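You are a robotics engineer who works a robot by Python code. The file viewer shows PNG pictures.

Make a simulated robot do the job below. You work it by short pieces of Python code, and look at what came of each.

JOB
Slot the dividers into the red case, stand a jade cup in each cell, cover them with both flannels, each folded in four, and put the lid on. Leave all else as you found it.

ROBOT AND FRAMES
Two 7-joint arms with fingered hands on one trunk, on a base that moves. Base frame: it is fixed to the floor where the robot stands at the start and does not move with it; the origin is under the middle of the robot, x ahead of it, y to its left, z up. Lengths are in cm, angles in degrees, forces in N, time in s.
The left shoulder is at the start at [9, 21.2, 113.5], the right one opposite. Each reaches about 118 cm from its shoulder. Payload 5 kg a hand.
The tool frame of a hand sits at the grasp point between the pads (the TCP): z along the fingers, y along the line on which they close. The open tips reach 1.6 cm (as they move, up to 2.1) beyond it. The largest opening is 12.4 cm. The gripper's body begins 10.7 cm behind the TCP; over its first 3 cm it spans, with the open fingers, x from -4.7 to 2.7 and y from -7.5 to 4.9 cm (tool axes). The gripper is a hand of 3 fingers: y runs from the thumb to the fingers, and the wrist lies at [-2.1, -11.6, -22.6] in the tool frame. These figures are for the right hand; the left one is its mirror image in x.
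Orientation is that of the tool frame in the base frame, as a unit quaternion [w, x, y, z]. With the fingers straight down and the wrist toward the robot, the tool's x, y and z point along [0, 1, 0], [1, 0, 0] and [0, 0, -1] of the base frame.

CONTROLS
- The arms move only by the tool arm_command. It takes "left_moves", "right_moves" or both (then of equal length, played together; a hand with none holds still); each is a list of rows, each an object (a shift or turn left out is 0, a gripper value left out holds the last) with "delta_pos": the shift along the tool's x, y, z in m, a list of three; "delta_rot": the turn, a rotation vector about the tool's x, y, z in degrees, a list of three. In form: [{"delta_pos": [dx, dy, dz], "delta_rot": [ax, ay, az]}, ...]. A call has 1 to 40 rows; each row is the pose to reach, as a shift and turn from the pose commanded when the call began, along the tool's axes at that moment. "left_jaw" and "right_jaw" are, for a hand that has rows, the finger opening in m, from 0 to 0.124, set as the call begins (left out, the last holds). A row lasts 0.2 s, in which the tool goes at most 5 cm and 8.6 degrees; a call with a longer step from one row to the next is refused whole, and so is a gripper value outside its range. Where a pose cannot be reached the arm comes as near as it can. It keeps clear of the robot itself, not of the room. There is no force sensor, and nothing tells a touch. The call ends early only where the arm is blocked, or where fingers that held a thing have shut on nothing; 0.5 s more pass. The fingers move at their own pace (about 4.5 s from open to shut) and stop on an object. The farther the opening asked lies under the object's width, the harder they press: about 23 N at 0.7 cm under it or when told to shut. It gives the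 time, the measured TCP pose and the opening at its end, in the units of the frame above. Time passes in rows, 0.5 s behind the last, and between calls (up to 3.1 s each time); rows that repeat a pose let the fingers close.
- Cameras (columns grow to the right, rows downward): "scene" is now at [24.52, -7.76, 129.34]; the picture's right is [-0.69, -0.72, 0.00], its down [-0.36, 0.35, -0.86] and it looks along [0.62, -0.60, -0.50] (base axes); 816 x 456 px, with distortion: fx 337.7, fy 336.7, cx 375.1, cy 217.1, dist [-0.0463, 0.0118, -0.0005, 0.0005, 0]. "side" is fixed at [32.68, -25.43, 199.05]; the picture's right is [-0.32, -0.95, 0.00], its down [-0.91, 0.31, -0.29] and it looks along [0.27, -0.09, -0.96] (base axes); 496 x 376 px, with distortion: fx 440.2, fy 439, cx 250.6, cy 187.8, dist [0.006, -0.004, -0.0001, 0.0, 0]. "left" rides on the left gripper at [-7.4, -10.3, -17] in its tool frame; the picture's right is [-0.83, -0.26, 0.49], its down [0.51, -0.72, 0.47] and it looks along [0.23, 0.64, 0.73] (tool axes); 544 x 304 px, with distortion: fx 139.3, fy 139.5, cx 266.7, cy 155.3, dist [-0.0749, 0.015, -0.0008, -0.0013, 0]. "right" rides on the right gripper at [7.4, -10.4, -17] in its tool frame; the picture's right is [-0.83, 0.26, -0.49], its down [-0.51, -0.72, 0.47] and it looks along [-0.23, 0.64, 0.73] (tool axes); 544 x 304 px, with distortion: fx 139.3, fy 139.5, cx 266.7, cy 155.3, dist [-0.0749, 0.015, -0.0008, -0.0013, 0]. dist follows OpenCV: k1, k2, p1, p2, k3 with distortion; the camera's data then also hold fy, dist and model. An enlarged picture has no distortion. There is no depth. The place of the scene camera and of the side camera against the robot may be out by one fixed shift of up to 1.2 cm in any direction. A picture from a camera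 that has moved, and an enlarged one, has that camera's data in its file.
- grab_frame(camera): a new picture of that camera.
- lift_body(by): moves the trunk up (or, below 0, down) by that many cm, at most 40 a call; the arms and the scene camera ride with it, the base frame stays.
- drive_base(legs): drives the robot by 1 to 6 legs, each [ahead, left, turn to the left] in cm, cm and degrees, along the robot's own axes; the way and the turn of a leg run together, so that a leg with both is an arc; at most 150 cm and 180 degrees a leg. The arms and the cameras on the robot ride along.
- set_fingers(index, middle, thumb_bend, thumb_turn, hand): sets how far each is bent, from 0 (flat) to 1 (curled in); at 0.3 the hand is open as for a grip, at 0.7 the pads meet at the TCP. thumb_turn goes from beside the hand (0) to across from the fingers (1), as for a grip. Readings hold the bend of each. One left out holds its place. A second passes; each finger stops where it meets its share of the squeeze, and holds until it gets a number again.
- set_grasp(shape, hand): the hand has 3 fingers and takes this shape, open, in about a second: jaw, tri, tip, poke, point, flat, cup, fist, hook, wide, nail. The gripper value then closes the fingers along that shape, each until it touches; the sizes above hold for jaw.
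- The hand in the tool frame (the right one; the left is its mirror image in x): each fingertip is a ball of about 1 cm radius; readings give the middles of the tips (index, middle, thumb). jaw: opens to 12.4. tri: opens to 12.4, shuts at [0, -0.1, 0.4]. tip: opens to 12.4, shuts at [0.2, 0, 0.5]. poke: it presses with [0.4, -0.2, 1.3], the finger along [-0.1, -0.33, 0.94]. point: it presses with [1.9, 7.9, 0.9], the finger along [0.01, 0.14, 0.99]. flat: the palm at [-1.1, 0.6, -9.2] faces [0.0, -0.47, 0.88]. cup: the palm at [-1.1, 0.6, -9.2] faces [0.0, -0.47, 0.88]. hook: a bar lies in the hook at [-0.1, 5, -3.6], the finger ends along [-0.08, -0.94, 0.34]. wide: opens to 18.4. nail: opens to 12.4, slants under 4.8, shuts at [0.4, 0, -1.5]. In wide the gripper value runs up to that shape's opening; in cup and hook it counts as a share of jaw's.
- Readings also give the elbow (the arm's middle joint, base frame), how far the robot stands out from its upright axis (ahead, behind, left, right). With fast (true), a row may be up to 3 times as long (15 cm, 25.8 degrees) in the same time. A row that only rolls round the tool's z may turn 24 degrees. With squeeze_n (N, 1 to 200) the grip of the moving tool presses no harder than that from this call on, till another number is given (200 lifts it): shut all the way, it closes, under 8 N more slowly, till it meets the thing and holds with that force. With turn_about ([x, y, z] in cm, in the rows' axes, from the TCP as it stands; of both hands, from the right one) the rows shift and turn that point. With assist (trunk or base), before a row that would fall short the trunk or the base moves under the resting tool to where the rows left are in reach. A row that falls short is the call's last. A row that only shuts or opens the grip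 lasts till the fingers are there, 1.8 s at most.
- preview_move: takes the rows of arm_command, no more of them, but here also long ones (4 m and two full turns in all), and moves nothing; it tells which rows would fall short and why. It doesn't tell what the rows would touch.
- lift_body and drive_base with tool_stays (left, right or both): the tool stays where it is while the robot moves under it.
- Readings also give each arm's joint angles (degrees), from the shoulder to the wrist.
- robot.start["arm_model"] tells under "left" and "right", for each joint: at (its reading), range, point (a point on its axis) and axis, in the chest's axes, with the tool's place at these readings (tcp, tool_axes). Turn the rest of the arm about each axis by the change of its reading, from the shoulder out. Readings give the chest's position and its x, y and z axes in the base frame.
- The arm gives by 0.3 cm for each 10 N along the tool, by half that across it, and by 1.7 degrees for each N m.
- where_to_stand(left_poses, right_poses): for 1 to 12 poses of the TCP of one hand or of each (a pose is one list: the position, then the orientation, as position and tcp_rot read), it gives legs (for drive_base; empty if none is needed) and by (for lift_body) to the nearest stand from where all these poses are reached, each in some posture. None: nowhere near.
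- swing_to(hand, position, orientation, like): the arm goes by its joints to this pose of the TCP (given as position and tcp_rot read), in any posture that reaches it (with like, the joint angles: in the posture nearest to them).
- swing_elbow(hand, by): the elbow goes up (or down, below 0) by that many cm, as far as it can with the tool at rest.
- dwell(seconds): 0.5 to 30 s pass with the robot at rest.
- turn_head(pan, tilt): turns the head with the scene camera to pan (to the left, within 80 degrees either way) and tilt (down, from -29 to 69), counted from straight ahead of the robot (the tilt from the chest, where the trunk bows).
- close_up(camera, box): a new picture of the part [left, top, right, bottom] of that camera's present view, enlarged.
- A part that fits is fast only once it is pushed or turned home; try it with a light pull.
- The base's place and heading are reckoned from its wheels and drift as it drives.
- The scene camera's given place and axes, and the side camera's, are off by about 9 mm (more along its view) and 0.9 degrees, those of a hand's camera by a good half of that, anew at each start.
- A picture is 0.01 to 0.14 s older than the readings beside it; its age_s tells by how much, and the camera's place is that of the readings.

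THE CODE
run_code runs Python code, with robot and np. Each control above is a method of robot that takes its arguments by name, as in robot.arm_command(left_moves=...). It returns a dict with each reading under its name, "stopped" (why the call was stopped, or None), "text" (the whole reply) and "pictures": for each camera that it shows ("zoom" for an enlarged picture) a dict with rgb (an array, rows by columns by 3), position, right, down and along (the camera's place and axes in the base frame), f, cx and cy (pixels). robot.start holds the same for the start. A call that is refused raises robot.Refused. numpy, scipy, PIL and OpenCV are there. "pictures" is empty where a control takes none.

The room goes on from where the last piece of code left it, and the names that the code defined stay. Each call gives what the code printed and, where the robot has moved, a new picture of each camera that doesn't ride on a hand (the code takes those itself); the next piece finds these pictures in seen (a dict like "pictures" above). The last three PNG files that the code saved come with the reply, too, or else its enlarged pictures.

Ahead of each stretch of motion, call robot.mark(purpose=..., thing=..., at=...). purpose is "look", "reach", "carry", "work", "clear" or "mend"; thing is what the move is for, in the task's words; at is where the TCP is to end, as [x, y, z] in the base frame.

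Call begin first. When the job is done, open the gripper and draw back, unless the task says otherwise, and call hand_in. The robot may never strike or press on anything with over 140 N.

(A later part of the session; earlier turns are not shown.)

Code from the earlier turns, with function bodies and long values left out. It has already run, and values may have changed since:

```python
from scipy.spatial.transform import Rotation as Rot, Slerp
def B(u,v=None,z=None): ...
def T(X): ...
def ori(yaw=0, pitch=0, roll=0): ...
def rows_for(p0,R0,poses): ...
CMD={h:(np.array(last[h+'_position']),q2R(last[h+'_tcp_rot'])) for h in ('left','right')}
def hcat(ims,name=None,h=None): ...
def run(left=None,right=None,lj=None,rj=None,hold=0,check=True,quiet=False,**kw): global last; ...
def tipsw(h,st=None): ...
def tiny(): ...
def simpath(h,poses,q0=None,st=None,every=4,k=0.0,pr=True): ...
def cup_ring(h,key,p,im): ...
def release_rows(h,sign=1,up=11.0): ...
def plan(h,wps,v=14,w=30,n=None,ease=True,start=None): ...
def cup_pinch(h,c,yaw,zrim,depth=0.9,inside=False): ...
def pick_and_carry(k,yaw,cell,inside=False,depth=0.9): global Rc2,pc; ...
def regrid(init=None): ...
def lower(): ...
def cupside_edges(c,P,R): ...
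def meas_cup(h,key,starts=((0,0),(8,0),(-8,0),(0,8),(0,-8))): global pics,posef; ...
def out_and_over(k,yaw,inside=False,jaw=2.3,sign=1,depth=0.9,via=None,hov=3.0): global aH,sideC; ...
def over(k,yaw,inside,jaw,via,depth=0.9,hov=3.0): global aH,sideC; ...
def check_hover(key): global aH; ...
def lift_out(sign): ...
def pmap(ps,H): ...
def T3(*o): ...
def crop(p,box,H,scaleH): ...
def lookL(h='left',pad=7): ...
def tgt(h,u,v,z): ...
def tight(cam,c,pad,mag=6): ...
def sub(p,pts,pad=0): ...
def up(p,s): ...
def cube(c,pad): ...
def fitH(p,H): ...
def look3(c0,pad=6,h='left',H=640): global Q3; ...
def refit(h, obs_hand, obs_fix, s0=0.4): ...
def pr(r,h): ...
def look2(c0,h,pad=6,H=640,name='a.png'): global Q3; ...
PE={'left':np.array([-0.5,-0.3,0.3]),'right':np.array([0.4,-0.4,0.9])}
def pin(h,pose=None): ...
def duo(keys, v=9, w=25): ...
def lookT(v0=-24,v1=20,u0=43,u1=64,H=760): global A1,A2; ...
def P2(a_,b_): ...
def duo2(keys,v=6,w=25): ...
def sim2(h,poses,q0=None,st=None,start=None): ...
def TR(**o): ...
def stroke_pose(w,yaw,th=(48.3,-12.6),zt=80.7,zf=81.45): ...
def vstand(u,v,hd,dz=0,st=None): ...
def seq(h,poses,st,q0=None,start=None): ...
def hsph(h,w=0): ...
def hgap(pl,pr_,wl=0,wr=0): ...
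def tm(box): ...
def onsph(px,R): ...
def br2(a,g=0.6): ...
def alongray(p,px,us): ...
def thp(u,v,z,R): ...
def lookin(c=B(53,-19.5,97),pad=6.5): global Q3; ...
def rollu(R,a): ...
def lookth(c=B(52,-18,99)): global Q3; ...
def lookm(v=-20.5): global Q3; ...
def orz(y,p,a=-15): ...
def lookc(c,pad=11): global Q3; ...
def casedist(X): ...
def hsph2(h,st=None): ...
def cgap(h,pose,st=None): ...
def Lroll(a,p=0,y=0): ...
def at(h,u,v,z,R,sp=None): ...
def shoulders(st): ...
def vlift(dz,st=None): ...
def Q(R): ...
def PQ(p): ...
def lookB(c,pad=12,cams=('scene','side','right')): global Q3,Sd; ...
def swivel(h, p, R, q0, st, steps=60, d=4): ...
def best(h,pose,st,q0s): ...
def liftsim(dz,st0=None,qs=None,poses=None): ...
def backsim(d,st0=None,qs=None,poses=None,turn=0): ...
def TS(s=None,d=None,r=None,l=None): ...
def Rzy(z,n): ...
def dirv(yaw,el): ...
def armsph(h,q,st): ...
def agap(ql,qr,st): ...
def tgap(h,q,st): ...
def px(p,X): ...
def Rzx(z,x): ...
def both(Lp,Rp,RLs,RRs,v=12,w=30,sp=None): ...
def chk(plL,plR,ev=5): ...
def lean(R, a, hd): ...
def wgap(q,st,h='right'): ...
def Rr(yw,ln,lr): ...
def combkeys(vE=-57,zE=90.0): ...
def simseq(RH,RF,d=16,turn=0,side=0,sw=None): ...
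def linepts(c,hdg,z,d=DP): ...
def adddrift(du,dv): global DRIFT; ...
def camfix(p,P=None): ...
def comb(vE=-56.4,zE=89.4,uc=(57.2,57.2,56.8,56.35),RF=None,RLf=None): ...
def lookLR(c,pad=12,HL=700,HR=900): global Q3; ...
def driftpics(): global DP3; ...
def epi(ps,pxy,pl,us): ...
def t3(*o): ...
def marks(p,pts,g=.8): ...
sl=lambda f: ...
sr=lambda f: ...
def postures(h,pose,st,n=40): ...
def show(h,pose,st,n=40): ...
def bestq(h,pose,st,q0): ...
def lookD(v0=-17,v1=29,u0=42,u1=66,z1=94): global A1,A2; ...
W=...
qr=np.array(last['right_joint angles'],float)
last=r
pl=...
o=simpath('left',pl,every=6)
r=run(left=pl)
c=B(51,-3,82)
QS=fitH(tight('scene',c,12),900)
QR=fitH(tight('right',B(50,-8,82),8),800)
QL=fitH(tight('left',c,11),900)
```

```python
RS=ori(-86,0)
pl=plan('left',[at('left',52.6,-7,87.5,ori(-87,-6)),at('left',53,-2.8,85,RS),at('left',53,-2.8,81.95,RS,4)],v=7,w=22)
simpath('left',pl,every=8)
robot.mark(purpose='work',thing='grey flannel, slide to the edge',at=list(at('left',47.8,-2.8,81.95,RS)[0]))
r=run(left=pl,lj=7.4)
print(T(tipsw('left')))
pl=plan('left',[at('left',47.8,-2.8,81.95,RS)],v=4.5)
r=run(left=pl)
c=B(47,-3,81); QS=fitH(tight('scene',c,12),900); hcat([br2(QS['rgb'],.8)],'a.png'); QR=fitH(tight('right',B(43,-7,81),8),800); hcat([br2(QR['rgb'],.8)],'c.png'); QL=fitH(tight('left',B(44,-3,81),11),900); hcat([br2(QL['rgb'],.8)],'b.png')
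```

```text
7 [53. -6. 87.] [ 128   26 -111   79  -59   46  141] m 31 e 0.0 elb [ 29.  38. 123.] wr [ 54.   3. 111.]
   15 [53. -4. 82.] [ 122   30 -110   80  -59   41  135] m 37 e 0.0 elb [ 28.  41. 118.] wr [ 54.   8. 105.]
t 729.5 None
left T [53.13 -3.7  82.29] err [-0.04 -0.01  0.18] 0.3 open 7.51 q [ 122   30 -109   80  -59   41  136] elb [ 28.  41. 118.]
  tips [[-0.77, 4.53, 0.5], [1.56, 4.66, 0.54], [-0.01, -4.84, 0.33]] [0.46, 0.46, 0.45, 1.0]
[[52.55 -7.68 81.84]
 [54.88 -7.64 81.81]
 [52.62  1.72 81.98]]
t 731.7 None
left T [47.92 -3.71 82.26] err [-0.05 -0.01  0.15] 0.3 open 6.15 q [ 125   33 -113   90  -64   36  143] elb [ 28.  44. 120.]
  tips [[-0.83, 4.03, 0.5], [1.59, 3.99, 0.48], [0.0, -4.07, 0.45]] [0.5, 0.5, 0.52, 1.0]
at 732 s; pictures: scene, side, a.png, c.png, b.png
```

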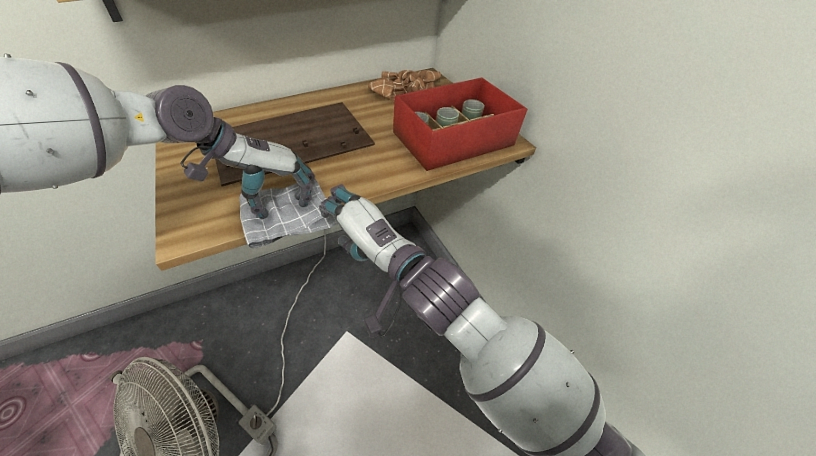

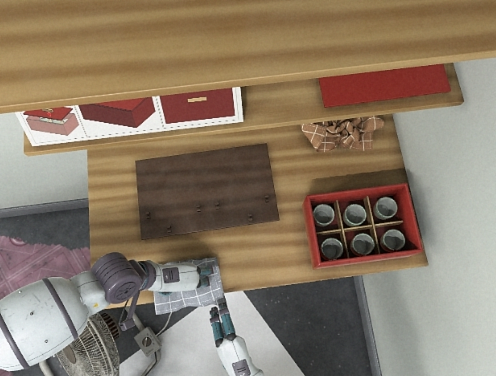

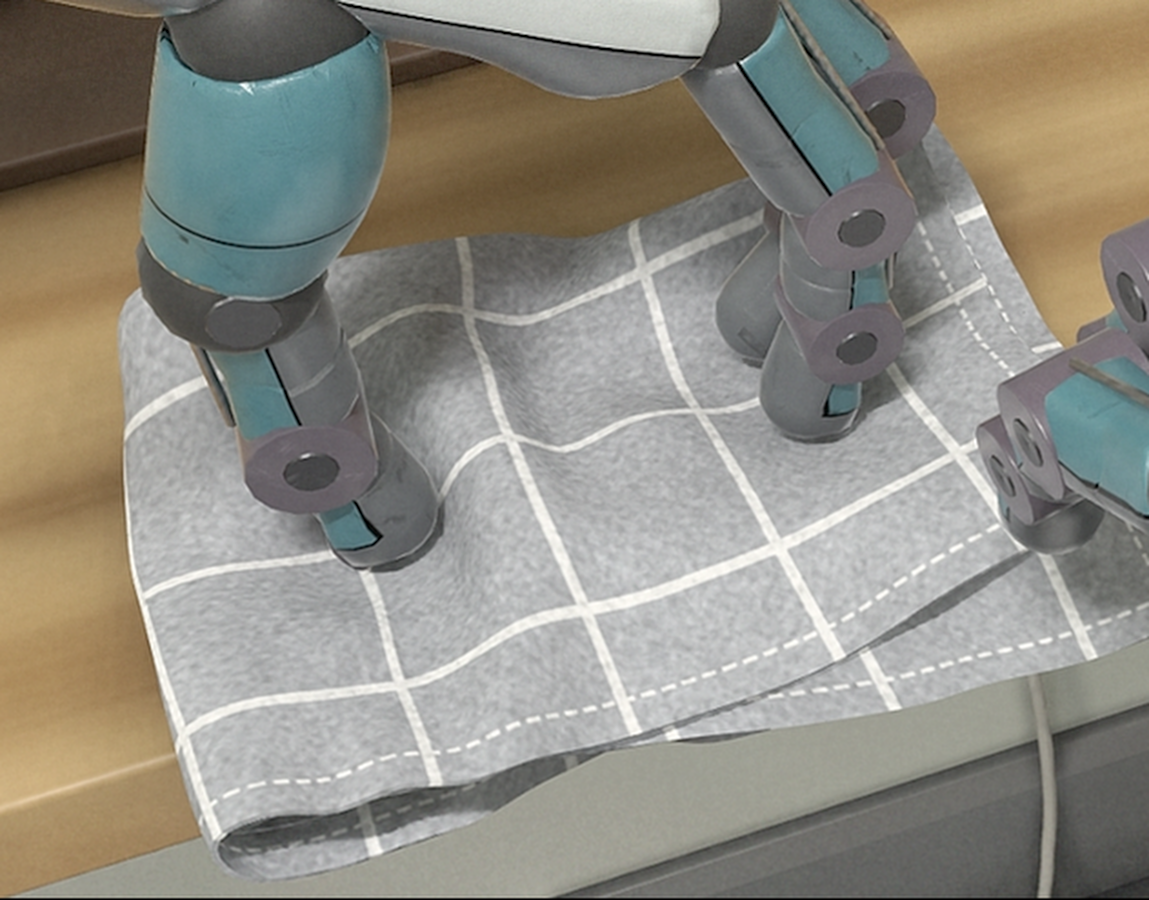

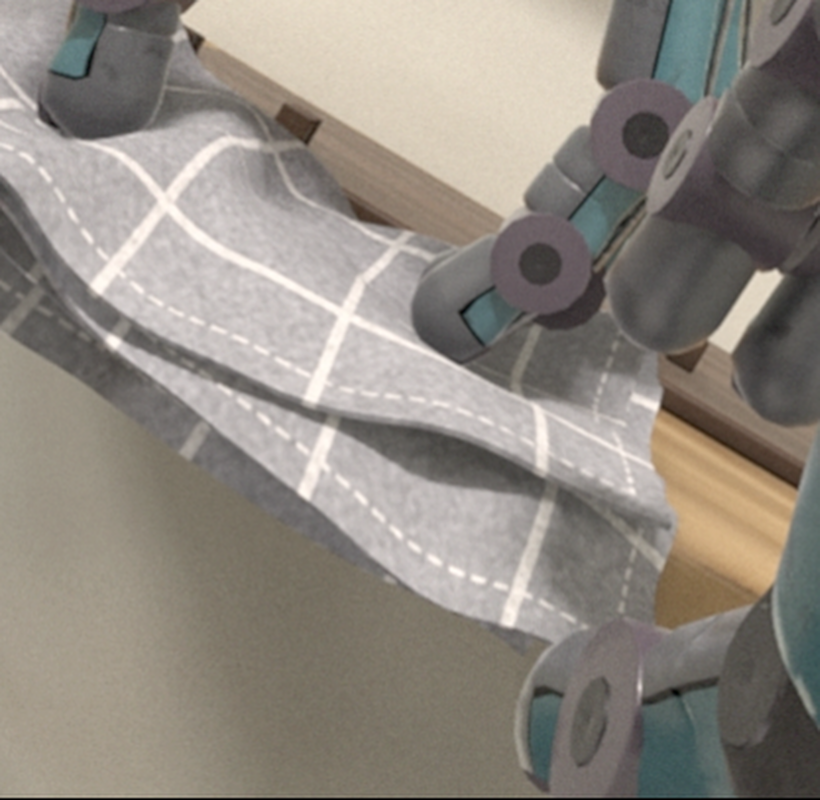

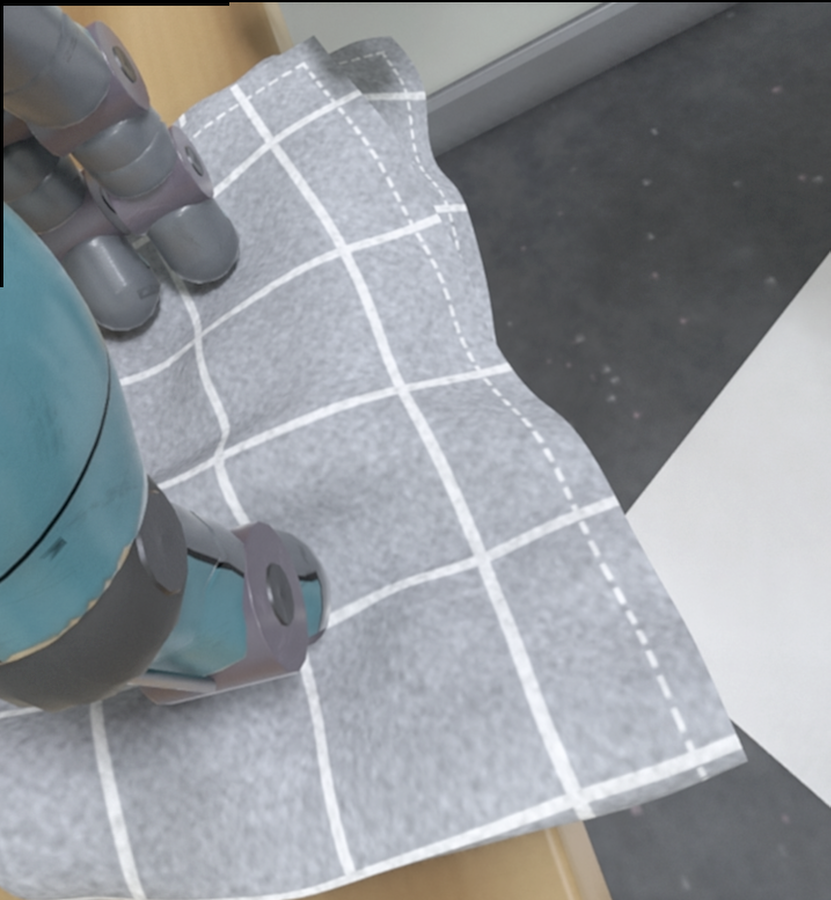

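```python
for nm,s,rr,l in (('3rd L1',(1090,657),(510,624),(424,96)),('3rd L2',(895,709),(305,495),(466,209)),('top L2',(836,657),(313,403),(440,218)),('top L3',(636,734),(97,290),(510,368)),('top L1',None,(543,473),(362,92)),('top L4',(436,784),None,(620,502)),('top L5',(222,842),None,(738,743))):
    o=[(p,x) for p,x in ((QS,s),(QR,rr),(QL,l)) if x is not None]; print(nm,t3(*o),t3(o[0],o[-1]))
print('bottom L6',alongray(camfix(QS),(375,853),(41,42)))
for p in ((190,457),(388,578),(525,648)): print(p,alongray(camfix(QR),p,(41,42)))
print(T(tipsw('right')),[px(QR,x) for x in tipsw('right')])
```

```text
3rd L1 (array([ 41.3, -10. ,  78.9]), [0.36, 0.26, 0.15]) (array([ 41.4, -10.3,  78.5]), [0.15, 0.15])
3rd L2 (array([41.6, -6.1, 78.9]), [0.4, 0.26, 0.2]) (array([41.8, -6.4, 78.4]), [0.2, 0.2])
top L2 (array([42.1, -5.4, 80.1]), [0.34, 0.21, 0.18]) (array([42.3, -5.6, 79.7]), [0.19, 0.19])
top L3 (array([42.1, -1.5, 79.9]), [0.39, 0.21, 0.22]) (array([42.3, -1.7, 79.4]), [0.24, 0.24])
top L1 (array([42.5, -9. , 81.1]), [0.02, 0.02]) (array([42.5, -9. , 81.1]), [0.02, 0.02])
top L4 (array([41.3,  2. , 80.9]), [0.27, 0.27]) (array([41.3,  2. , 80.9]), [0.27, 0.27])
top L5 (array([41.3,  5.7, 81.3]), [0.31, 0.31]) (array([41.3,  5.7, 81.3]), [0.31, 0.31])
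bottom L6 [array([41. ,  3.1, 80.2]), array([42. ,  3.1, 79. ])]
(190, 457) [array([41. , -4.1, 78.7]), array([42. , -4. , 78.4])]
(388, 578) [array([41. , -7.7, 78.7]), array([42. , -7.7, 78.4])]
(525, 648) [array([ 41. , -10.1,  78.9]), array([ 42. , -10.2,  78.6])]
[[ 39.62  -9.72  84.98]
 [ 40.13 -12.06  84.99]
 [ 35.68 -11.38  80.42]] [array([716., 310.]), array([846., 387.]), array([664., 729.])]
at 732 s; pictures: none, as the robot has not moved
```

```python
def scoop(h,R_,pts,sp,f0=.95):
    th=np.array(last[h+'_fingertips'][2]); off=T(R_@(th-PE[h])); S_=Slerp([0,1],Rot.from_matrix([CMD[h][1],R_]))
    print([(np.array(p)-off).round(1) for p in pts])
    return [at(h,*(np.array(pts[0])-off),S_(f0).as_matrix(),sp[0])]+[at(h,*(np.array(p)-off),R_,s) for p,s in zip(pts[1:],sp[1:])]
RCR=ori(12,70)
pl=plan('right',scoop('right',RCR,[(39.3,-9.4,76.8),(43.0,-8.7,76.7),(43.0,-8.7,77.8),(42.45,-8.8,78.6)],(8,5,3,3)),w=25)
o=simpath('right',pl,every=6); ql=np.array(last['left_joint angles'],float); print(min(agap(ql,q,last) for q,_ in o))
robot.mark(purpose='reach',thing='folded grey flannel',at=list(pl[-1][0]))
r=run(right=pl)
c=B(43,-8.5,80.5); QS=fitH(tight('scene',c,7),800); hcat([br2(QS['rgb'],.8)],'a.png'); QR=fitH(tight('right',c,6),800); hcat([br2(QR['rgb'],.7)],'c.png'); QL=fitH(tight('left',c,7),800); hcat([br2(QL['rgb'],.8)],'b.png')
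```

```text
[array([40.2, -9.2, 79.4]), array([43.9, -8.5, 79.3]), array([43.9, -8.5, 80.4]), array([43.4, -8.6, 81.2])]
   5 [ 41. -10.  80.] [ 24  12 -15 112 -11   5  22] m 32 e 0.0 elb [-26. -25.  72.] wr [ 17. -17.  77.]
   11 [ 44. -10.  82.] [ 28  11 -15 110 -11   4  22] m 34 e 0.0 elb [-23. -24.  72.] wr [ 20. -17.  78.]
   13 [ 44. -10.  82.] [ 27  12 -15 111 -11   3  22] m 33 e 0.0 elb [-24. -24.  72.] wr [ 19. -17.  79.]
(0.9, (16, 16))
t 734.8 None
right T [43.49 -9.72 81.93] err [-0.07 -0.04  0.04] 0.2 open 4.26 q [ 27  12 -15 111 -10   3  21] elb [-24. -24.  72.]
  tips [[0.79, 3.09, 0.48], [-1.53, 3.23, 0.5], [-0.01, -3.11, 0.21]] [0.56, 0.56, 0.57, 1.0]
at 735 s; pictures: scene, side, a.png, c.png, b.png
```

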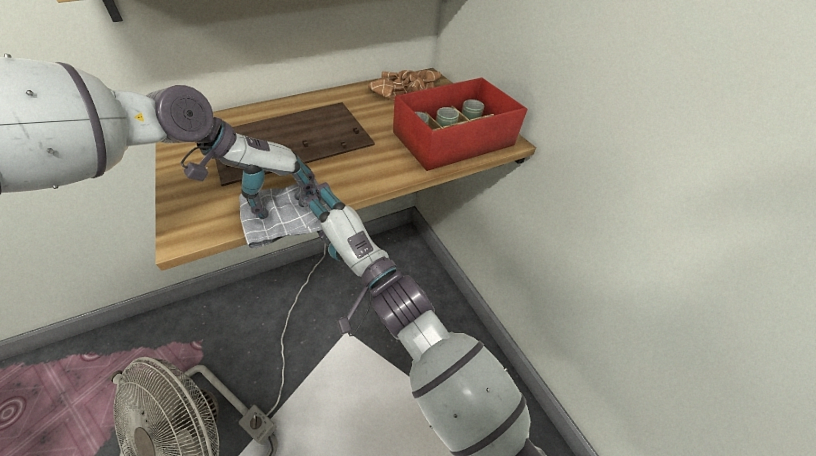

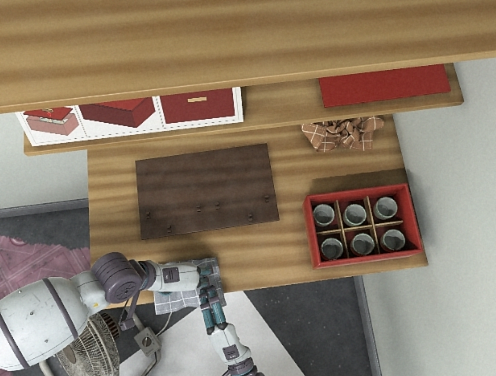

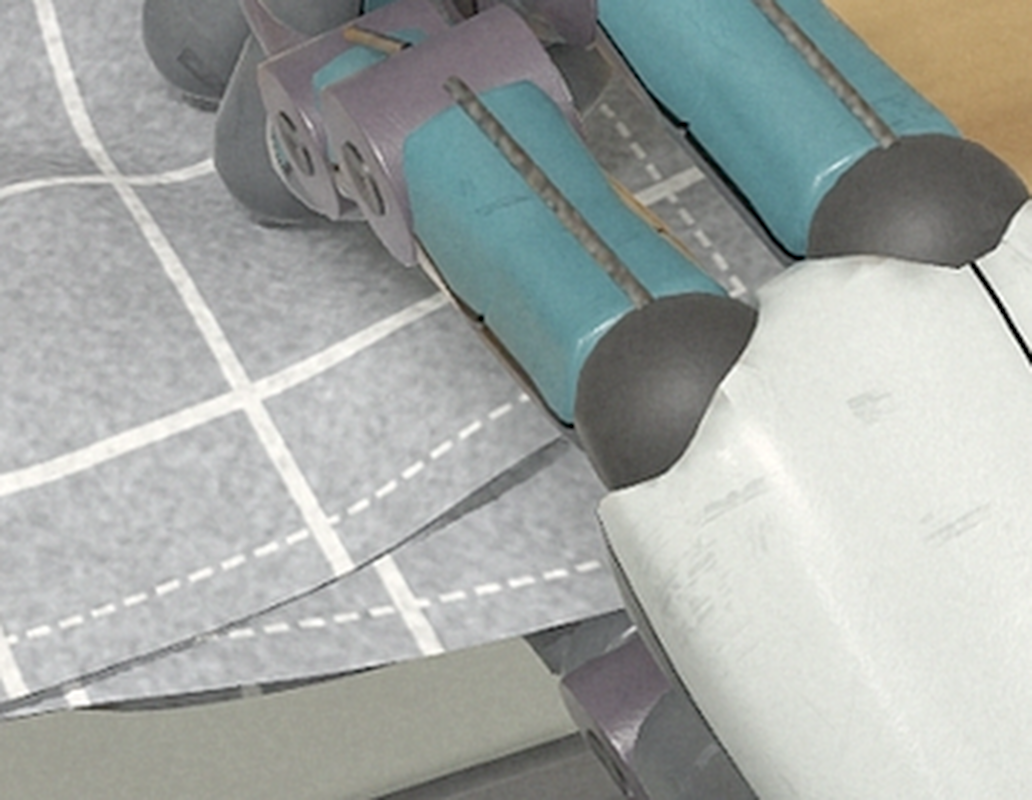

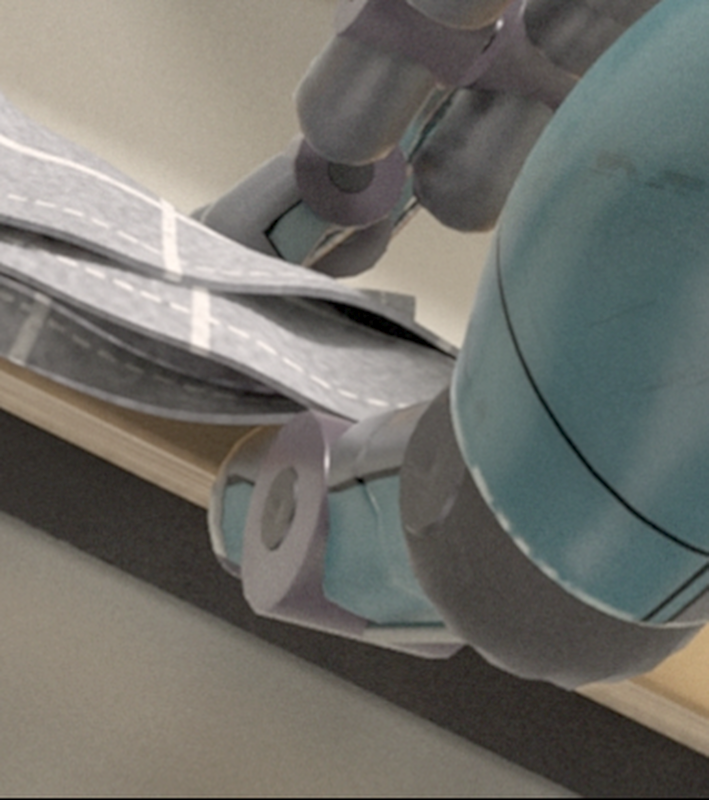

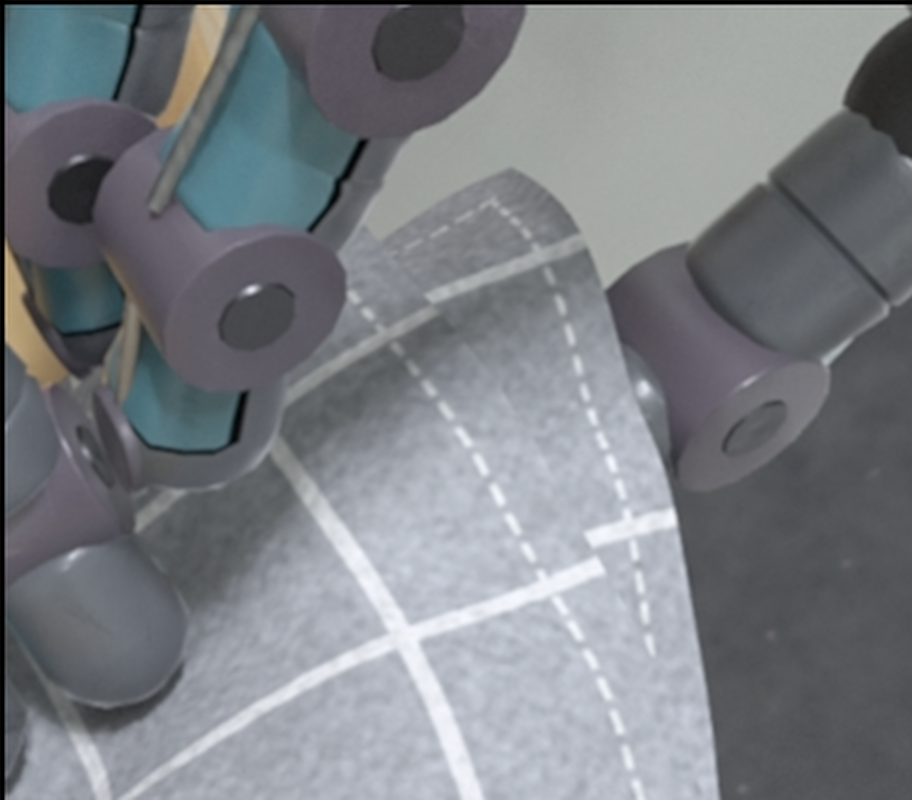

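```python
r=robot.set_fingers(index=.76,middle=.74,thumb_bend=.73,hand='right'); last=r; pr(r,'right')
RCL=ori(-26,68); S_=Slerp([0,1],Rot.from_matrix([CMD['left'][1],RCL]))
th=np.array([-0.03,-3.1,0.25]); off=T(RCL@(th-PE['left']))
pts=[(39.0,4.9,76.8),(43.0,3.0,76.8),(43.0,3.0,77.9),(42.45,3.25,78.6)]; pp=[np.array(p)-off for p in pts]; print(np.round(pp,1))
plA=plan('left',[at('left',47.9,-2.5,85,RS,6),at('left',45,5,87.5,S_(.3).as_matrix()),at('left',38.5,7,84,S_(.75).as_matrix()),at('left',38,5.8,80.2,RCL)],v=12,w=36)
plB=plan('left',[at('left',*pp[0],RCL,5),at('left',*pp[1],RCL,5),at('left',*pp[2],RCL,3),at('left',*pp[3],RCL,3)],start=plA[-1])
o=simpath('left',plA+plB,every=4); qr=np.array(last['right_joint angles'],float); print([agap(q,qr,last)[0] for q,_ in o])
print(robot.preview_move(left_moves=rows_for(*CMD['left'],plA+plB))['text'][:200])
```

```text
736.1 [43.27 -9.72 81.9 ] 0.7 [0.71, 0.72, 0.69, 1.0] [[0.81, 0.96, -0.07], [-1.55, 0.67, -0.01], [0.19, -1.02, 0.26]]
[[39.9  4.5 79.4]
 [43.9  2.6 79.4]
 [43.9  2.6 80.5]
 [43.4  2.8 81.2]]
   3 [48. -3. 85.] [ 127   34 -112   91  -63   38  144] m 28 e 0.0 elb [ 27.  44. 122.] wr [ 49.   8. 108.]
   7 [45.  4. 88.] [ 107   57  -91  113 -108   23  172] m 0 e 0.5 elb [ 16.  60. 112.] wr [ 38.  22. 105.]
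   11 [40.  6. 86.] [  36   38  -20  126 -140   31  172] m 0 e 0.0 elb [-6. 53. 81.] wr [24. 24. 94.]
   15 [38.  6. 82.] [  19   17  -14  121 -156    4  168] m 4 e 0.0 elb [-21.  40.  73.] wr [17. 20. 81.]
   19 [39.  5. 80.] [  18   13  -14  118 -158   -3  167] m 5 e 0.0 elb [-23.  37.  72.] wr [17. 18. 78.]
   23 [42.  3. 80.] [  23   11  -15  113 -158   -3  167] m 5 e 0.0 elb [-19.  35.  72.] wr [21. 16. 77.]
   27 [44.  2. 81.] [  25   10  -15  112 -158   -1  167] m 5 e 0.0 elb [-17.  34.  71.] wr [22. 15. 78.]
   30 [43.  2. 82.] [  25   10  -15  113 -158    0  167] m 5 e 0.0 elb [-18.  34.  71.] wr [22. 15. 79.]
[2.0, 1.9, 1.7, 1.9, 3.0, 5.2, 7.6, 9.0, 9.6, 10.0, 10.4, 10.7, 11.1, 11.4, 11.5, 11.2, 10.0, 9.6, 9.4, 9.0, 8.3, 7.6, 6.8, 6.1, 5.6, 5.4, 5.4, 5.3, 5.3, 5.5, 5.5]
every row is in reach
left fingertips at the last pose, as now bent (base frame): [[44.0, -8.7, 85.1], [45.4, -6.7, 85.0], [42.0, -6.1, 77.6]]
at 736 s; pictures: scene, side
```

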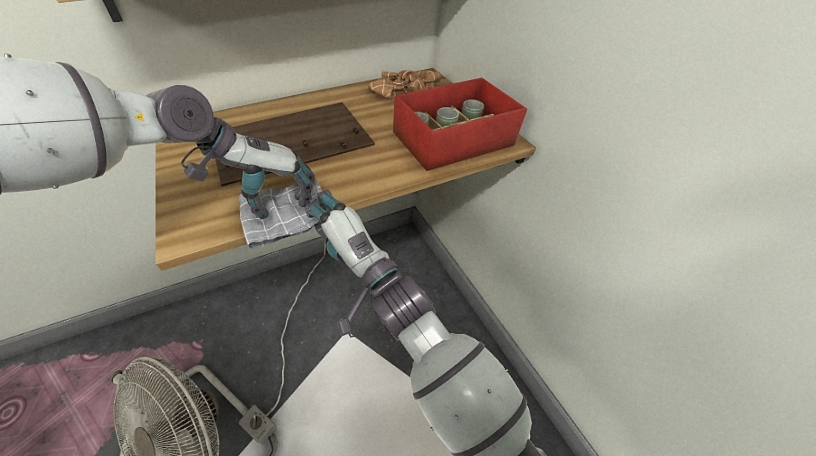

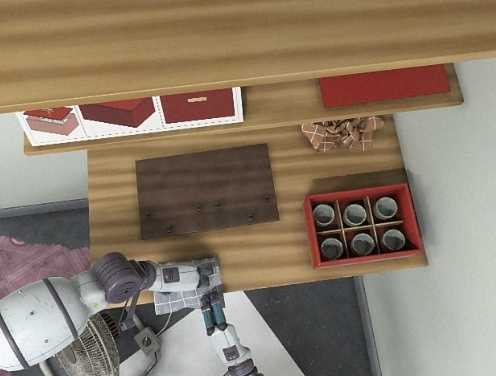

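```python
for W in ([((47.9,-2.3,85),RS,6),((44,2,89),ori(-84,28)),((38.5,5,87),ori(-66,56)),((38,5.8,80.4),RCL)],[((47.9,-2.3,85),RS,6),((44,2,89),ori(-86,32)),((38.5,5,86),ori(-72,64)),((38,5.8,80.4),RCL)]):
    plA=plan('left',[at('left',*w[0],*w[1:]) for w in W],v=12,w=38)
    plB=plan('left',[at('left',*pp[0],RCL,5),at('left',*pp[1],RCL,5),at('left',*pp[2],RCL,3),at('left',*pp[3],RCL,3)],start=plA[-1])
    o=simpath('left',plA+plB,every=3); print(min([agap(q,qr,last)[0] for q,_ in o]),min(tgap('left',q,last) for q,_ in o[3:len(plA)]),len(plA))
```

```text
2 [48. -3. 84.] [ 126   34 -112   90  -63   38  143] m 29 e 0.0 elb [ 27.  44. 121.] wr [ 49.   8. 107.]
   5 [46. -1. 88.] [ 119   45 -103   98  -56   32  132] m 40 e 0.0 elb [ 23.  52. 117.] wr [ 47.  16. 107.]
   8 [42.  2. 89.] [ 98  58 -84 108 -40  20 109] m 36 e 0.0 elb [ 14.  61. 108.] wr [ 40.  25. 100.]
   11 [39.  4. 87.] [ 55  56 -45 115 -23  13  78] m 29 e 0.0 elb [ 2. 62. 93.] wr [31. 28. 91.]
   14 [38.  5. 85.] [ 30  39 -25 121 -29   0  63] m 23 e 0.0 elb [-10.  55.  81.] wr [22. 25. 85.]
   17 [38.  5. 81.] [ 17  13 -12 119 -41   3  51] m 25 e 0.0 elb [-23.  37.  72.] wr [17. 19. 79.]
   20 [39.  5. 80.] [ 17  10 -11 118 -42   4  50] m 26 e 0.0 elb [-24.  34.  72.] wr [17. 18. 78.]
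   23 [41.  3. 80.] [ 21   8 -12 114 -43   4  49] m 30 e 0.0 elb [-21.  33.  71.] wr [19. 16. 77.]
   26 [44.  2. 80.] [ 24   8 -13 111 -43   3  49] m 31 e 0.0 elb [-18.  32.  71.] wr [22. 15. 77.]
   29 [44.  2. 81.] [ 25   9 -14 113 -42   1  50] m 31 e 0.0 elb [-18.  33.  71.] wr [22. 15. 79.]
   31 [43.  2. 82.] [ 25  10 -14 113 -42   0  50] m 31 e 0.0 elb [-18.  34.  71.] wr [22. 15. 79.]
1.8 3.3 19
   2 [48. -3. 84.] [ 126   34 -112   90  -63   38  143] m 29 e 0.0 elb [ 27.  44. 121.] wr [ 49.   8. 107.]
   5 [47. -1. 88.] [ 118   45 -101   97  -54   33  129] m 43 e 0.0 elb [ 23.  52. 116.] wr [ 48.  16. 106.]
   8 [43.  2. 89.] [ 95  56 -79 104 -34  27 102] m 40 e 0.0 elb [ 15.  60. 106.] wr [ 42.  25. 100.]
   11 [39.  4. 87.] [ 57  54 -48 109 -13  26  68] m 35 e 0.0 elb [ 3. 61. 93.] wr [34. 29. 88.]
   14 [38.  5. 84.] [ 34  43 -28 115  -9  12  49] m 29 e 0.0 elb [-8. 56. 83.] wr [25. 27. 83.]
   17 [38.  5. 82.] [ 20  19 -15 119 -18   3  34] m 25 e 0.0 elb [-21.  42.  74.] wr [18. 20. 80.]
   20 [38.  5. 81.] [ 17  11 -12 119 -21   3  30] m 25 e 0.0 elb [-24.  36.  72.] wr [16. 18. 78.]
   23 [40.  4. 80.] [ 20  10 -13 115 -22   3  29] m 29 e 0.0 elb [-22.  34.  72.] wr [18. 17. 77.]
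   26 [43.  2. 80.] [ 24   9 -14 112 -22   3  29] m 32 e 0.0 elb [-18.  33.  71.] wr [22. 15. 77.]
   29 [44.  2. 81.] [ 25   9 -14 112 -22   1  30] m 32 e 0.0 elb [-18.  33.  71.] wr [22. 15. 78.]
   32 [43.  2. 82.] [ 25  10 -15 113 -21   0  30] m 31 e 0.0 elb [-18.  34.  71.] wr [22. 15. 79.]
1.8 3.4 20
at 736 s; pictures: none, as the robot has not moved
```

```python
robot.mark(purpose='reach',thing='folded grey flannel',at=list(plB[-1][0]))
r=run(left=plA[:4],quiet=True)
r=run(left=plA[4:],lj=4.2)
c=B(42.5,2.5,80.3); QS=fitH(tight('scene',c,7),800); hcat([br2(QS['rgb'],.8)],'a.png'); QL=fitH(tight('left',c,6),800); hcat([br2(QL['rgb'],.7)],'b.png')
```

```text
t 741.4 None
left T [38.    5.26 80.79] err [-0.09  0.03  0.07] 0.2 open 3.95 q [ 17  12 -13 119  -7   2  16] elb [-24.  37.  72.]
  tips [[-0.79, 2.99, 0.61], [1.64, 2.92, 0.45], [0.05, -3.12, 0.43]] [0.56, 0.56, 0.57, 1.0]
at 741 s; pictures: scene, side, a.png, b.png
```

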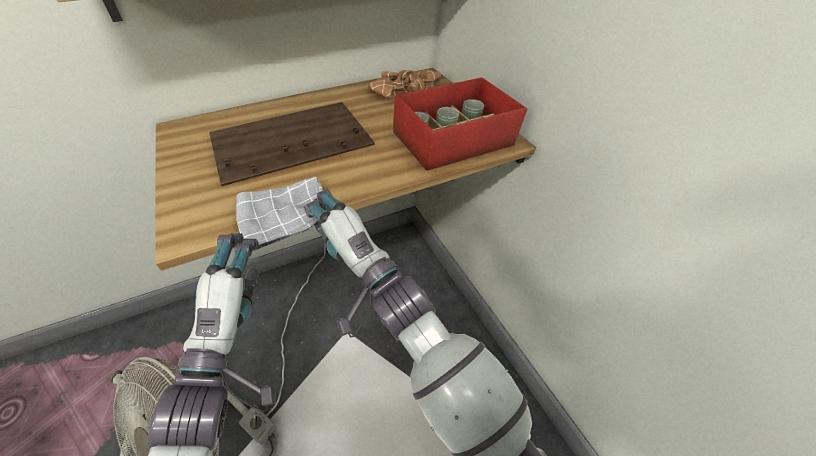

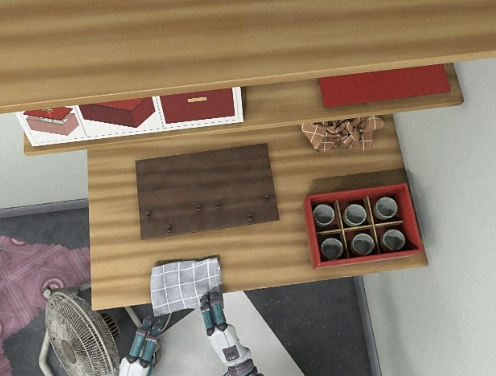

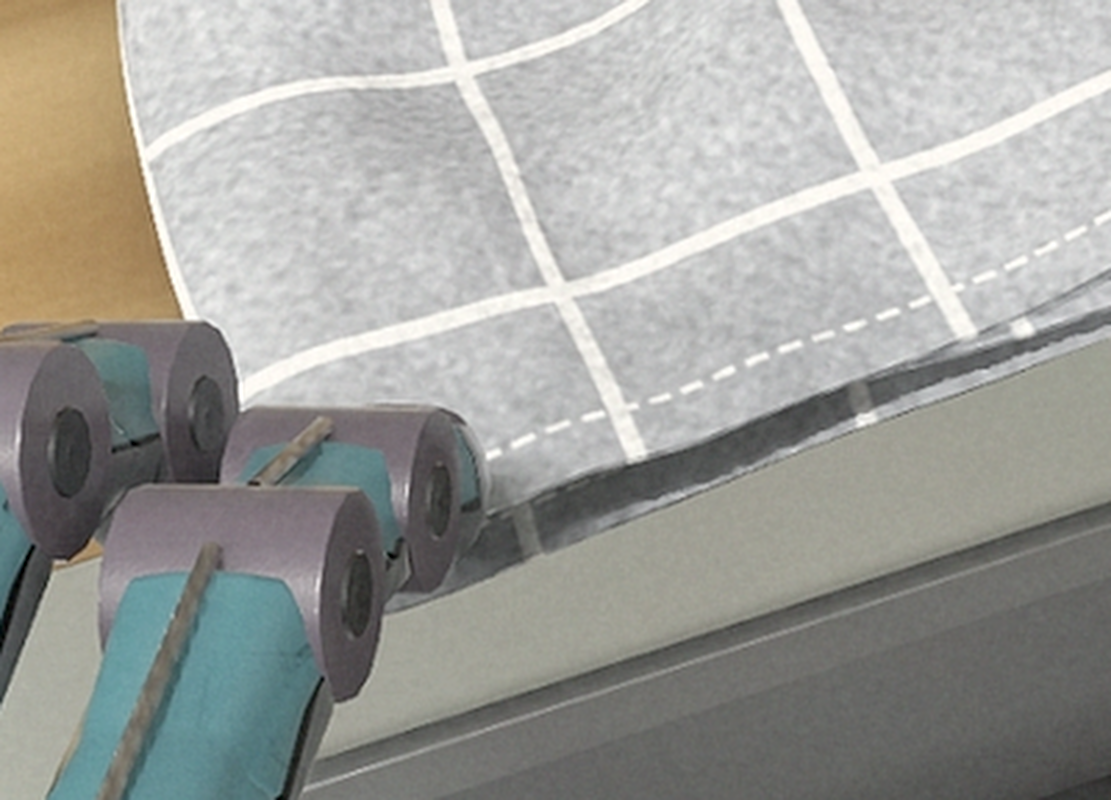

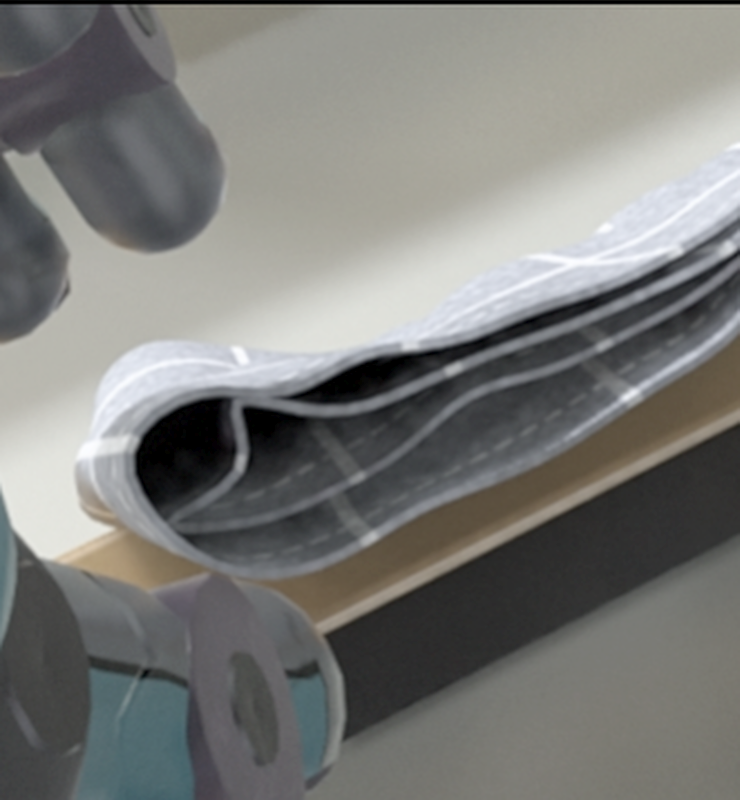

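```python
pp[3]=pp[3]+[-.05,.3,.2]; pp[2]=pp[2]+[0,.3,0]; pp[1]=pp[1]+[0,.3,.3]
plB=plan('left',[at('left',*pp[1],RCL,6),at('left',*pp[2],RCL,3),at('left',*pp[3],RCL,3)])
r=run(left=plB,quiet=True)
r=robot.set_fingers(index=.76,middle=.74,thumb_bend=.73,hand='left'); last=r; pr(r,'left')
c=B(43,-3,81); QS=fitH(tight('scene',B(47,-3,81),12),900); hcat([br2(QS['rgb'],.8)],'a.png'); QL=fitH(tight('left',B(43,1,81),6),800); hcat([br2(QL['rgb'],.7)],'b.png'); QR=fitH(tight('right',B(43,-7,81),6),800); hcat([br2(QR['rgb'],.7)],'c.png')
print(pin('left'),pin('right'),robot.start.keys() if False else '')
```

```text
745.5 [43.34  2.57 81.78] 0.68 [0.72, 0.73, 0.7, 1.0] [[-0.85, 0.86, 0.02], [1.58, 0.25, -0.27], [-0.25, -1.24, 0.39]]
[43.31  3.14 81.41] [43.38 -8.59 81.24]
at 748 s; pictures: scene, side, a.png, b.png, c.png
```

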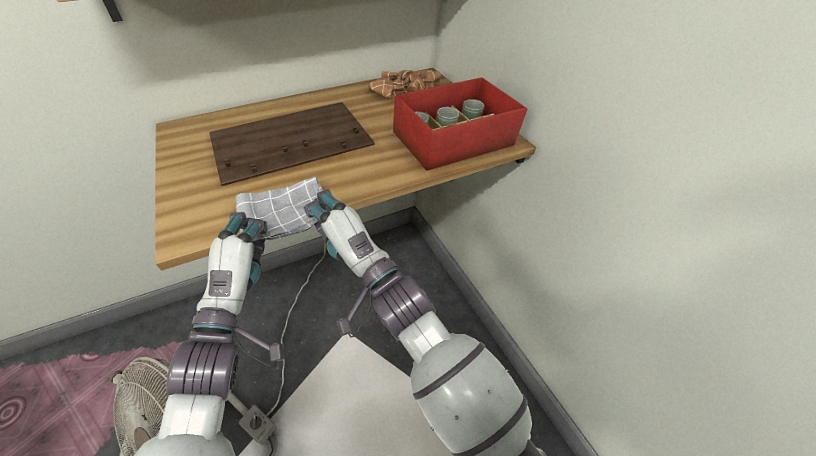

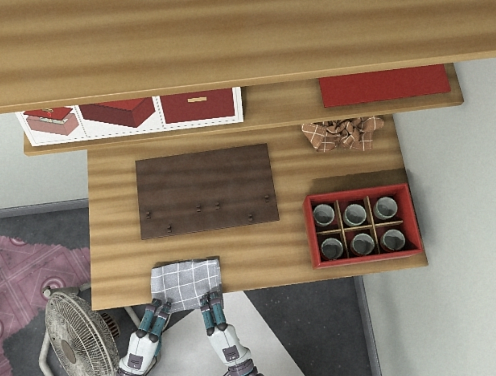

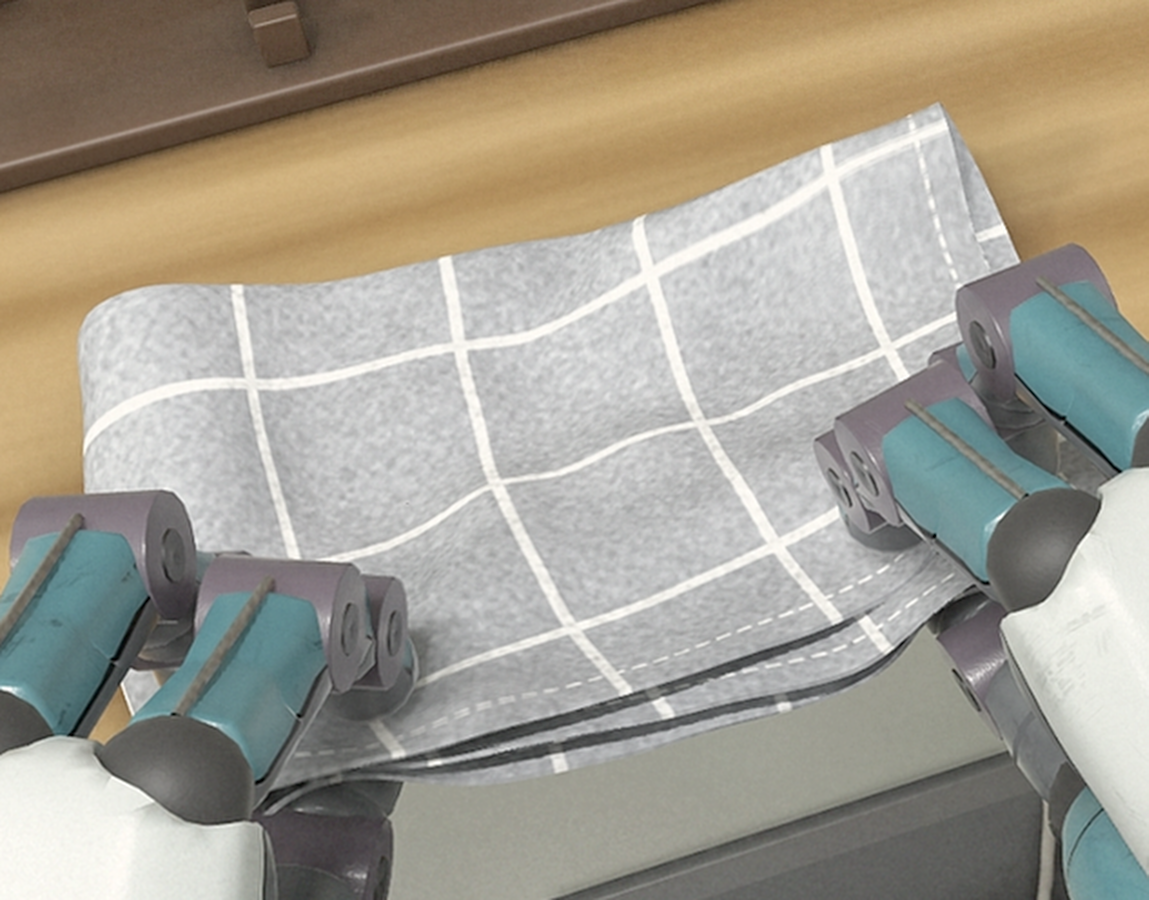

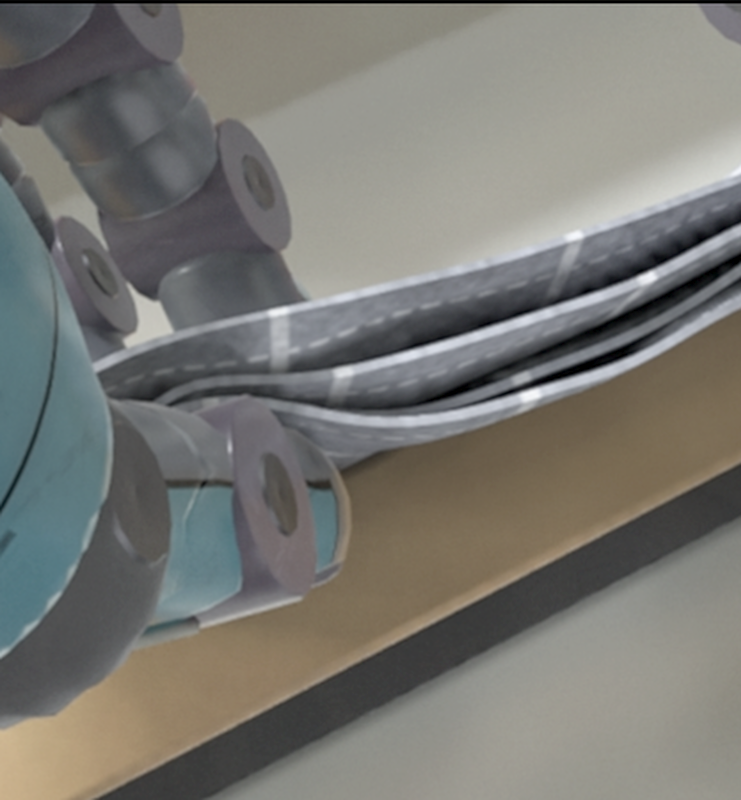

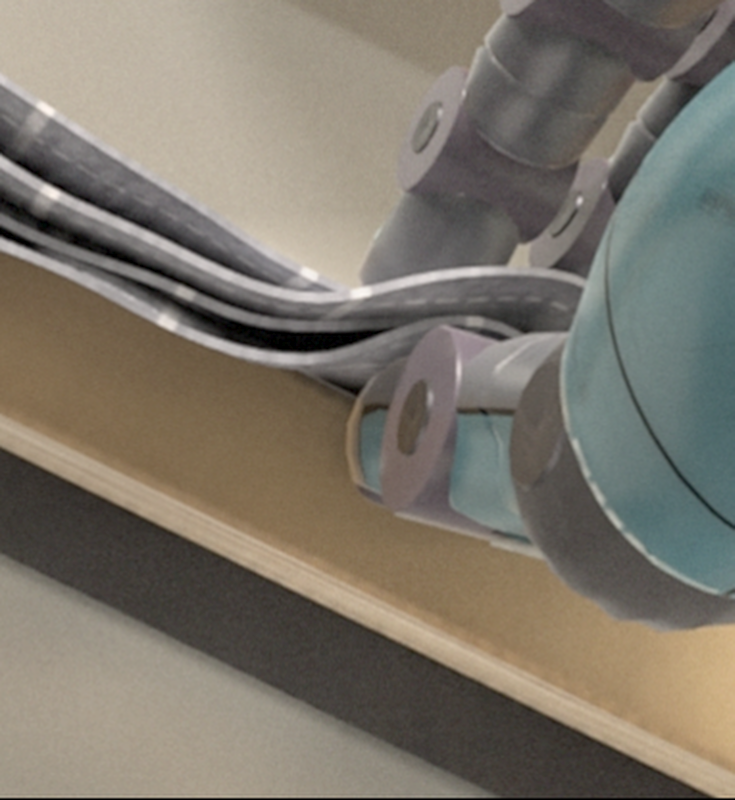

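```python
def RLc(p,a=22,y=-16): return lean(ori(y,p),a,90)
def RRc(p,a=0,y=0): return lean(ori(y,p),a,90)
DS=11.8
def carry(vc=-50.3,uF=59.6,zF=89.0):
    K=[(44.5,-2.7,86),(45,-4,93),(43,-22,97.5),(42.5,vc+4,97.5),(43.5,vc,97),(47.5,vc,96.2),(53,vc,93.8),(57.8,vc,91.2),(uF,vc,zF)]
    RLs=[RLc(55,5,-25),RLc(35,14,-22),RLc(20),RLc(15),RLc(14),RLc(10),RLc(4),RLc(-3),RLc(-8)]
    RRs=[RRc(56,-3,11),RRc(36,-6,7),RRc(20,-4,2),RRc(15),RRc(14),RRc(10),RRc(4),RRc(-3),RRc(-8)]
    return K,RLs,RRs
K,RLs,RRs=carry()
plL,plR=both([(u,v+DS/2,z) for u,v,z in K],[(u,v-DS/2,z) for u,v,z in K],RLs,RRs,sp=[7,9,14,14,9,8,8,7,5],w=25)
ol=simpath('left',plL,every=6);orr=simpath('right',plR,every=6)
print(len(plL),[agap(a[0],b[0],last)[0] for a,b in zip(ol,orr)][::3]); print([wgap(b[0],last) for b in orr][::3]); print([cgap('right',p)[0] for p in plR][::3],[cgap('left',p)[0] for p in plL][::3])
```

```text
5 [45.  3. 88.] [ 33  14 -16 124   1 -31  20] m 20 e 0.0 elb [-11.  36.  72.] wr [23. 15. 92.]
   11 [45. -4. 96.] [ 49   6 -20 127   5 -70  27] m 17 e 0.0 elb [ 2. 28. 75.] wr [ 26.   9. 107.]
   17 [ 43. -22.  98.] [ 58 -11 -30 113  -9 -80  35] m 12 e 0.0 elb [ 5. 12. 79.] wr [ 26.  -9. 111.]
   23 [ 43. -39.  98.] [ 65 -23 -37  93 -16 -76  43] m 0 e 0.1 elb [ 7.  2. 85.] wr [ 27. -26. 112.]
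   29 [ 48. -45.  96.] [ 78 -23 -38  75  -6 -72  49] m 0 e 0.0 elb [13.  1. 91.] wr [ 34. -32. 113.]
   35 [ 57. -45.  92.] [ 90 -23 -33  51   8 -64  42] m 0 e 0.4 elb [18.  1. 99.] wr [ 46. -31. 111.]
   41 [ 60. -45.  89.] [103 -23 -38  25  27 -55  36] m 0 e 3.2 elb [ 21.  -0. 108.] wr [ 54. -30. 109.]
   5 [ 45. -10.  88.] [ 38  19 -21 122  -1 -33  25] m 22 e 0.0 elb [-16. -31.  74.] wr [ 21. -17.  93.]
   11 [ 45. -16.  96.] [ 55  25 -18 126  19 -72  26] m 18 e 0.0 elb [ -5. -38.  80.] wr [ 24. -22. 110.]
   17 [ 43. -35.  98.] [ 58  39  -5 118  40 -79  17] m 26 e 0.0 elb [ -7. -48.  87.] wr [ 25. -38. 116.]
   23 [ 43. -51.  98.] [ 57  48   2 105  52 -75   3] m 39 e 0.0 elb [-11. -53.  92.] wr [ 26. -54. 117.]
   29 [ 48. -57.  97.] [ 69  47  -5  88  52 -76  -5] m 39 e 0.0 elb [ -5. -53.  95.] wr [ 33. -59. 117.]
   35 [ 57. -57.  93.] [ 85  39 -17  66  47 -79 -10] m 36 e 0.0 elb [  5. -49.  99.] wr [ 45. -59. 115.]
   41 [ 60. -57.  89.] [ 94  33 -22  48  44 -79 -15] m 36 e 0.0 elb [ 11. -46. 103.] wr [ 52. -59. 113.]
42 [5.9, 5.6, 5.2, 4.6, 3.9, 3.3, 2.9, 2.5, 2.2, 2.2, 2.3, 2.4, 2.6, 3.7]
[36.6, 32.9, 28.8, 26.6, 21.2, 15.7, 12.1, 9.2, 4.7, 2.4, 2.4, 2.4, 2.4, 2.4]
[25.0, 24.3, 24.2, 23.6, 16.8, 9.4, 6.7, 6.8, 6.8, 5.4, 3.4, 4.3, 3.4, 0.1] [38.1, 38.0, 37.6, 36.1, 29.0, 20.3, 12.7, 7.5, 6.5, 5.0, 3.3, 3.8, 3.2, 0.1]
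at 748 s; pictures: none, as the robot has not moved
```

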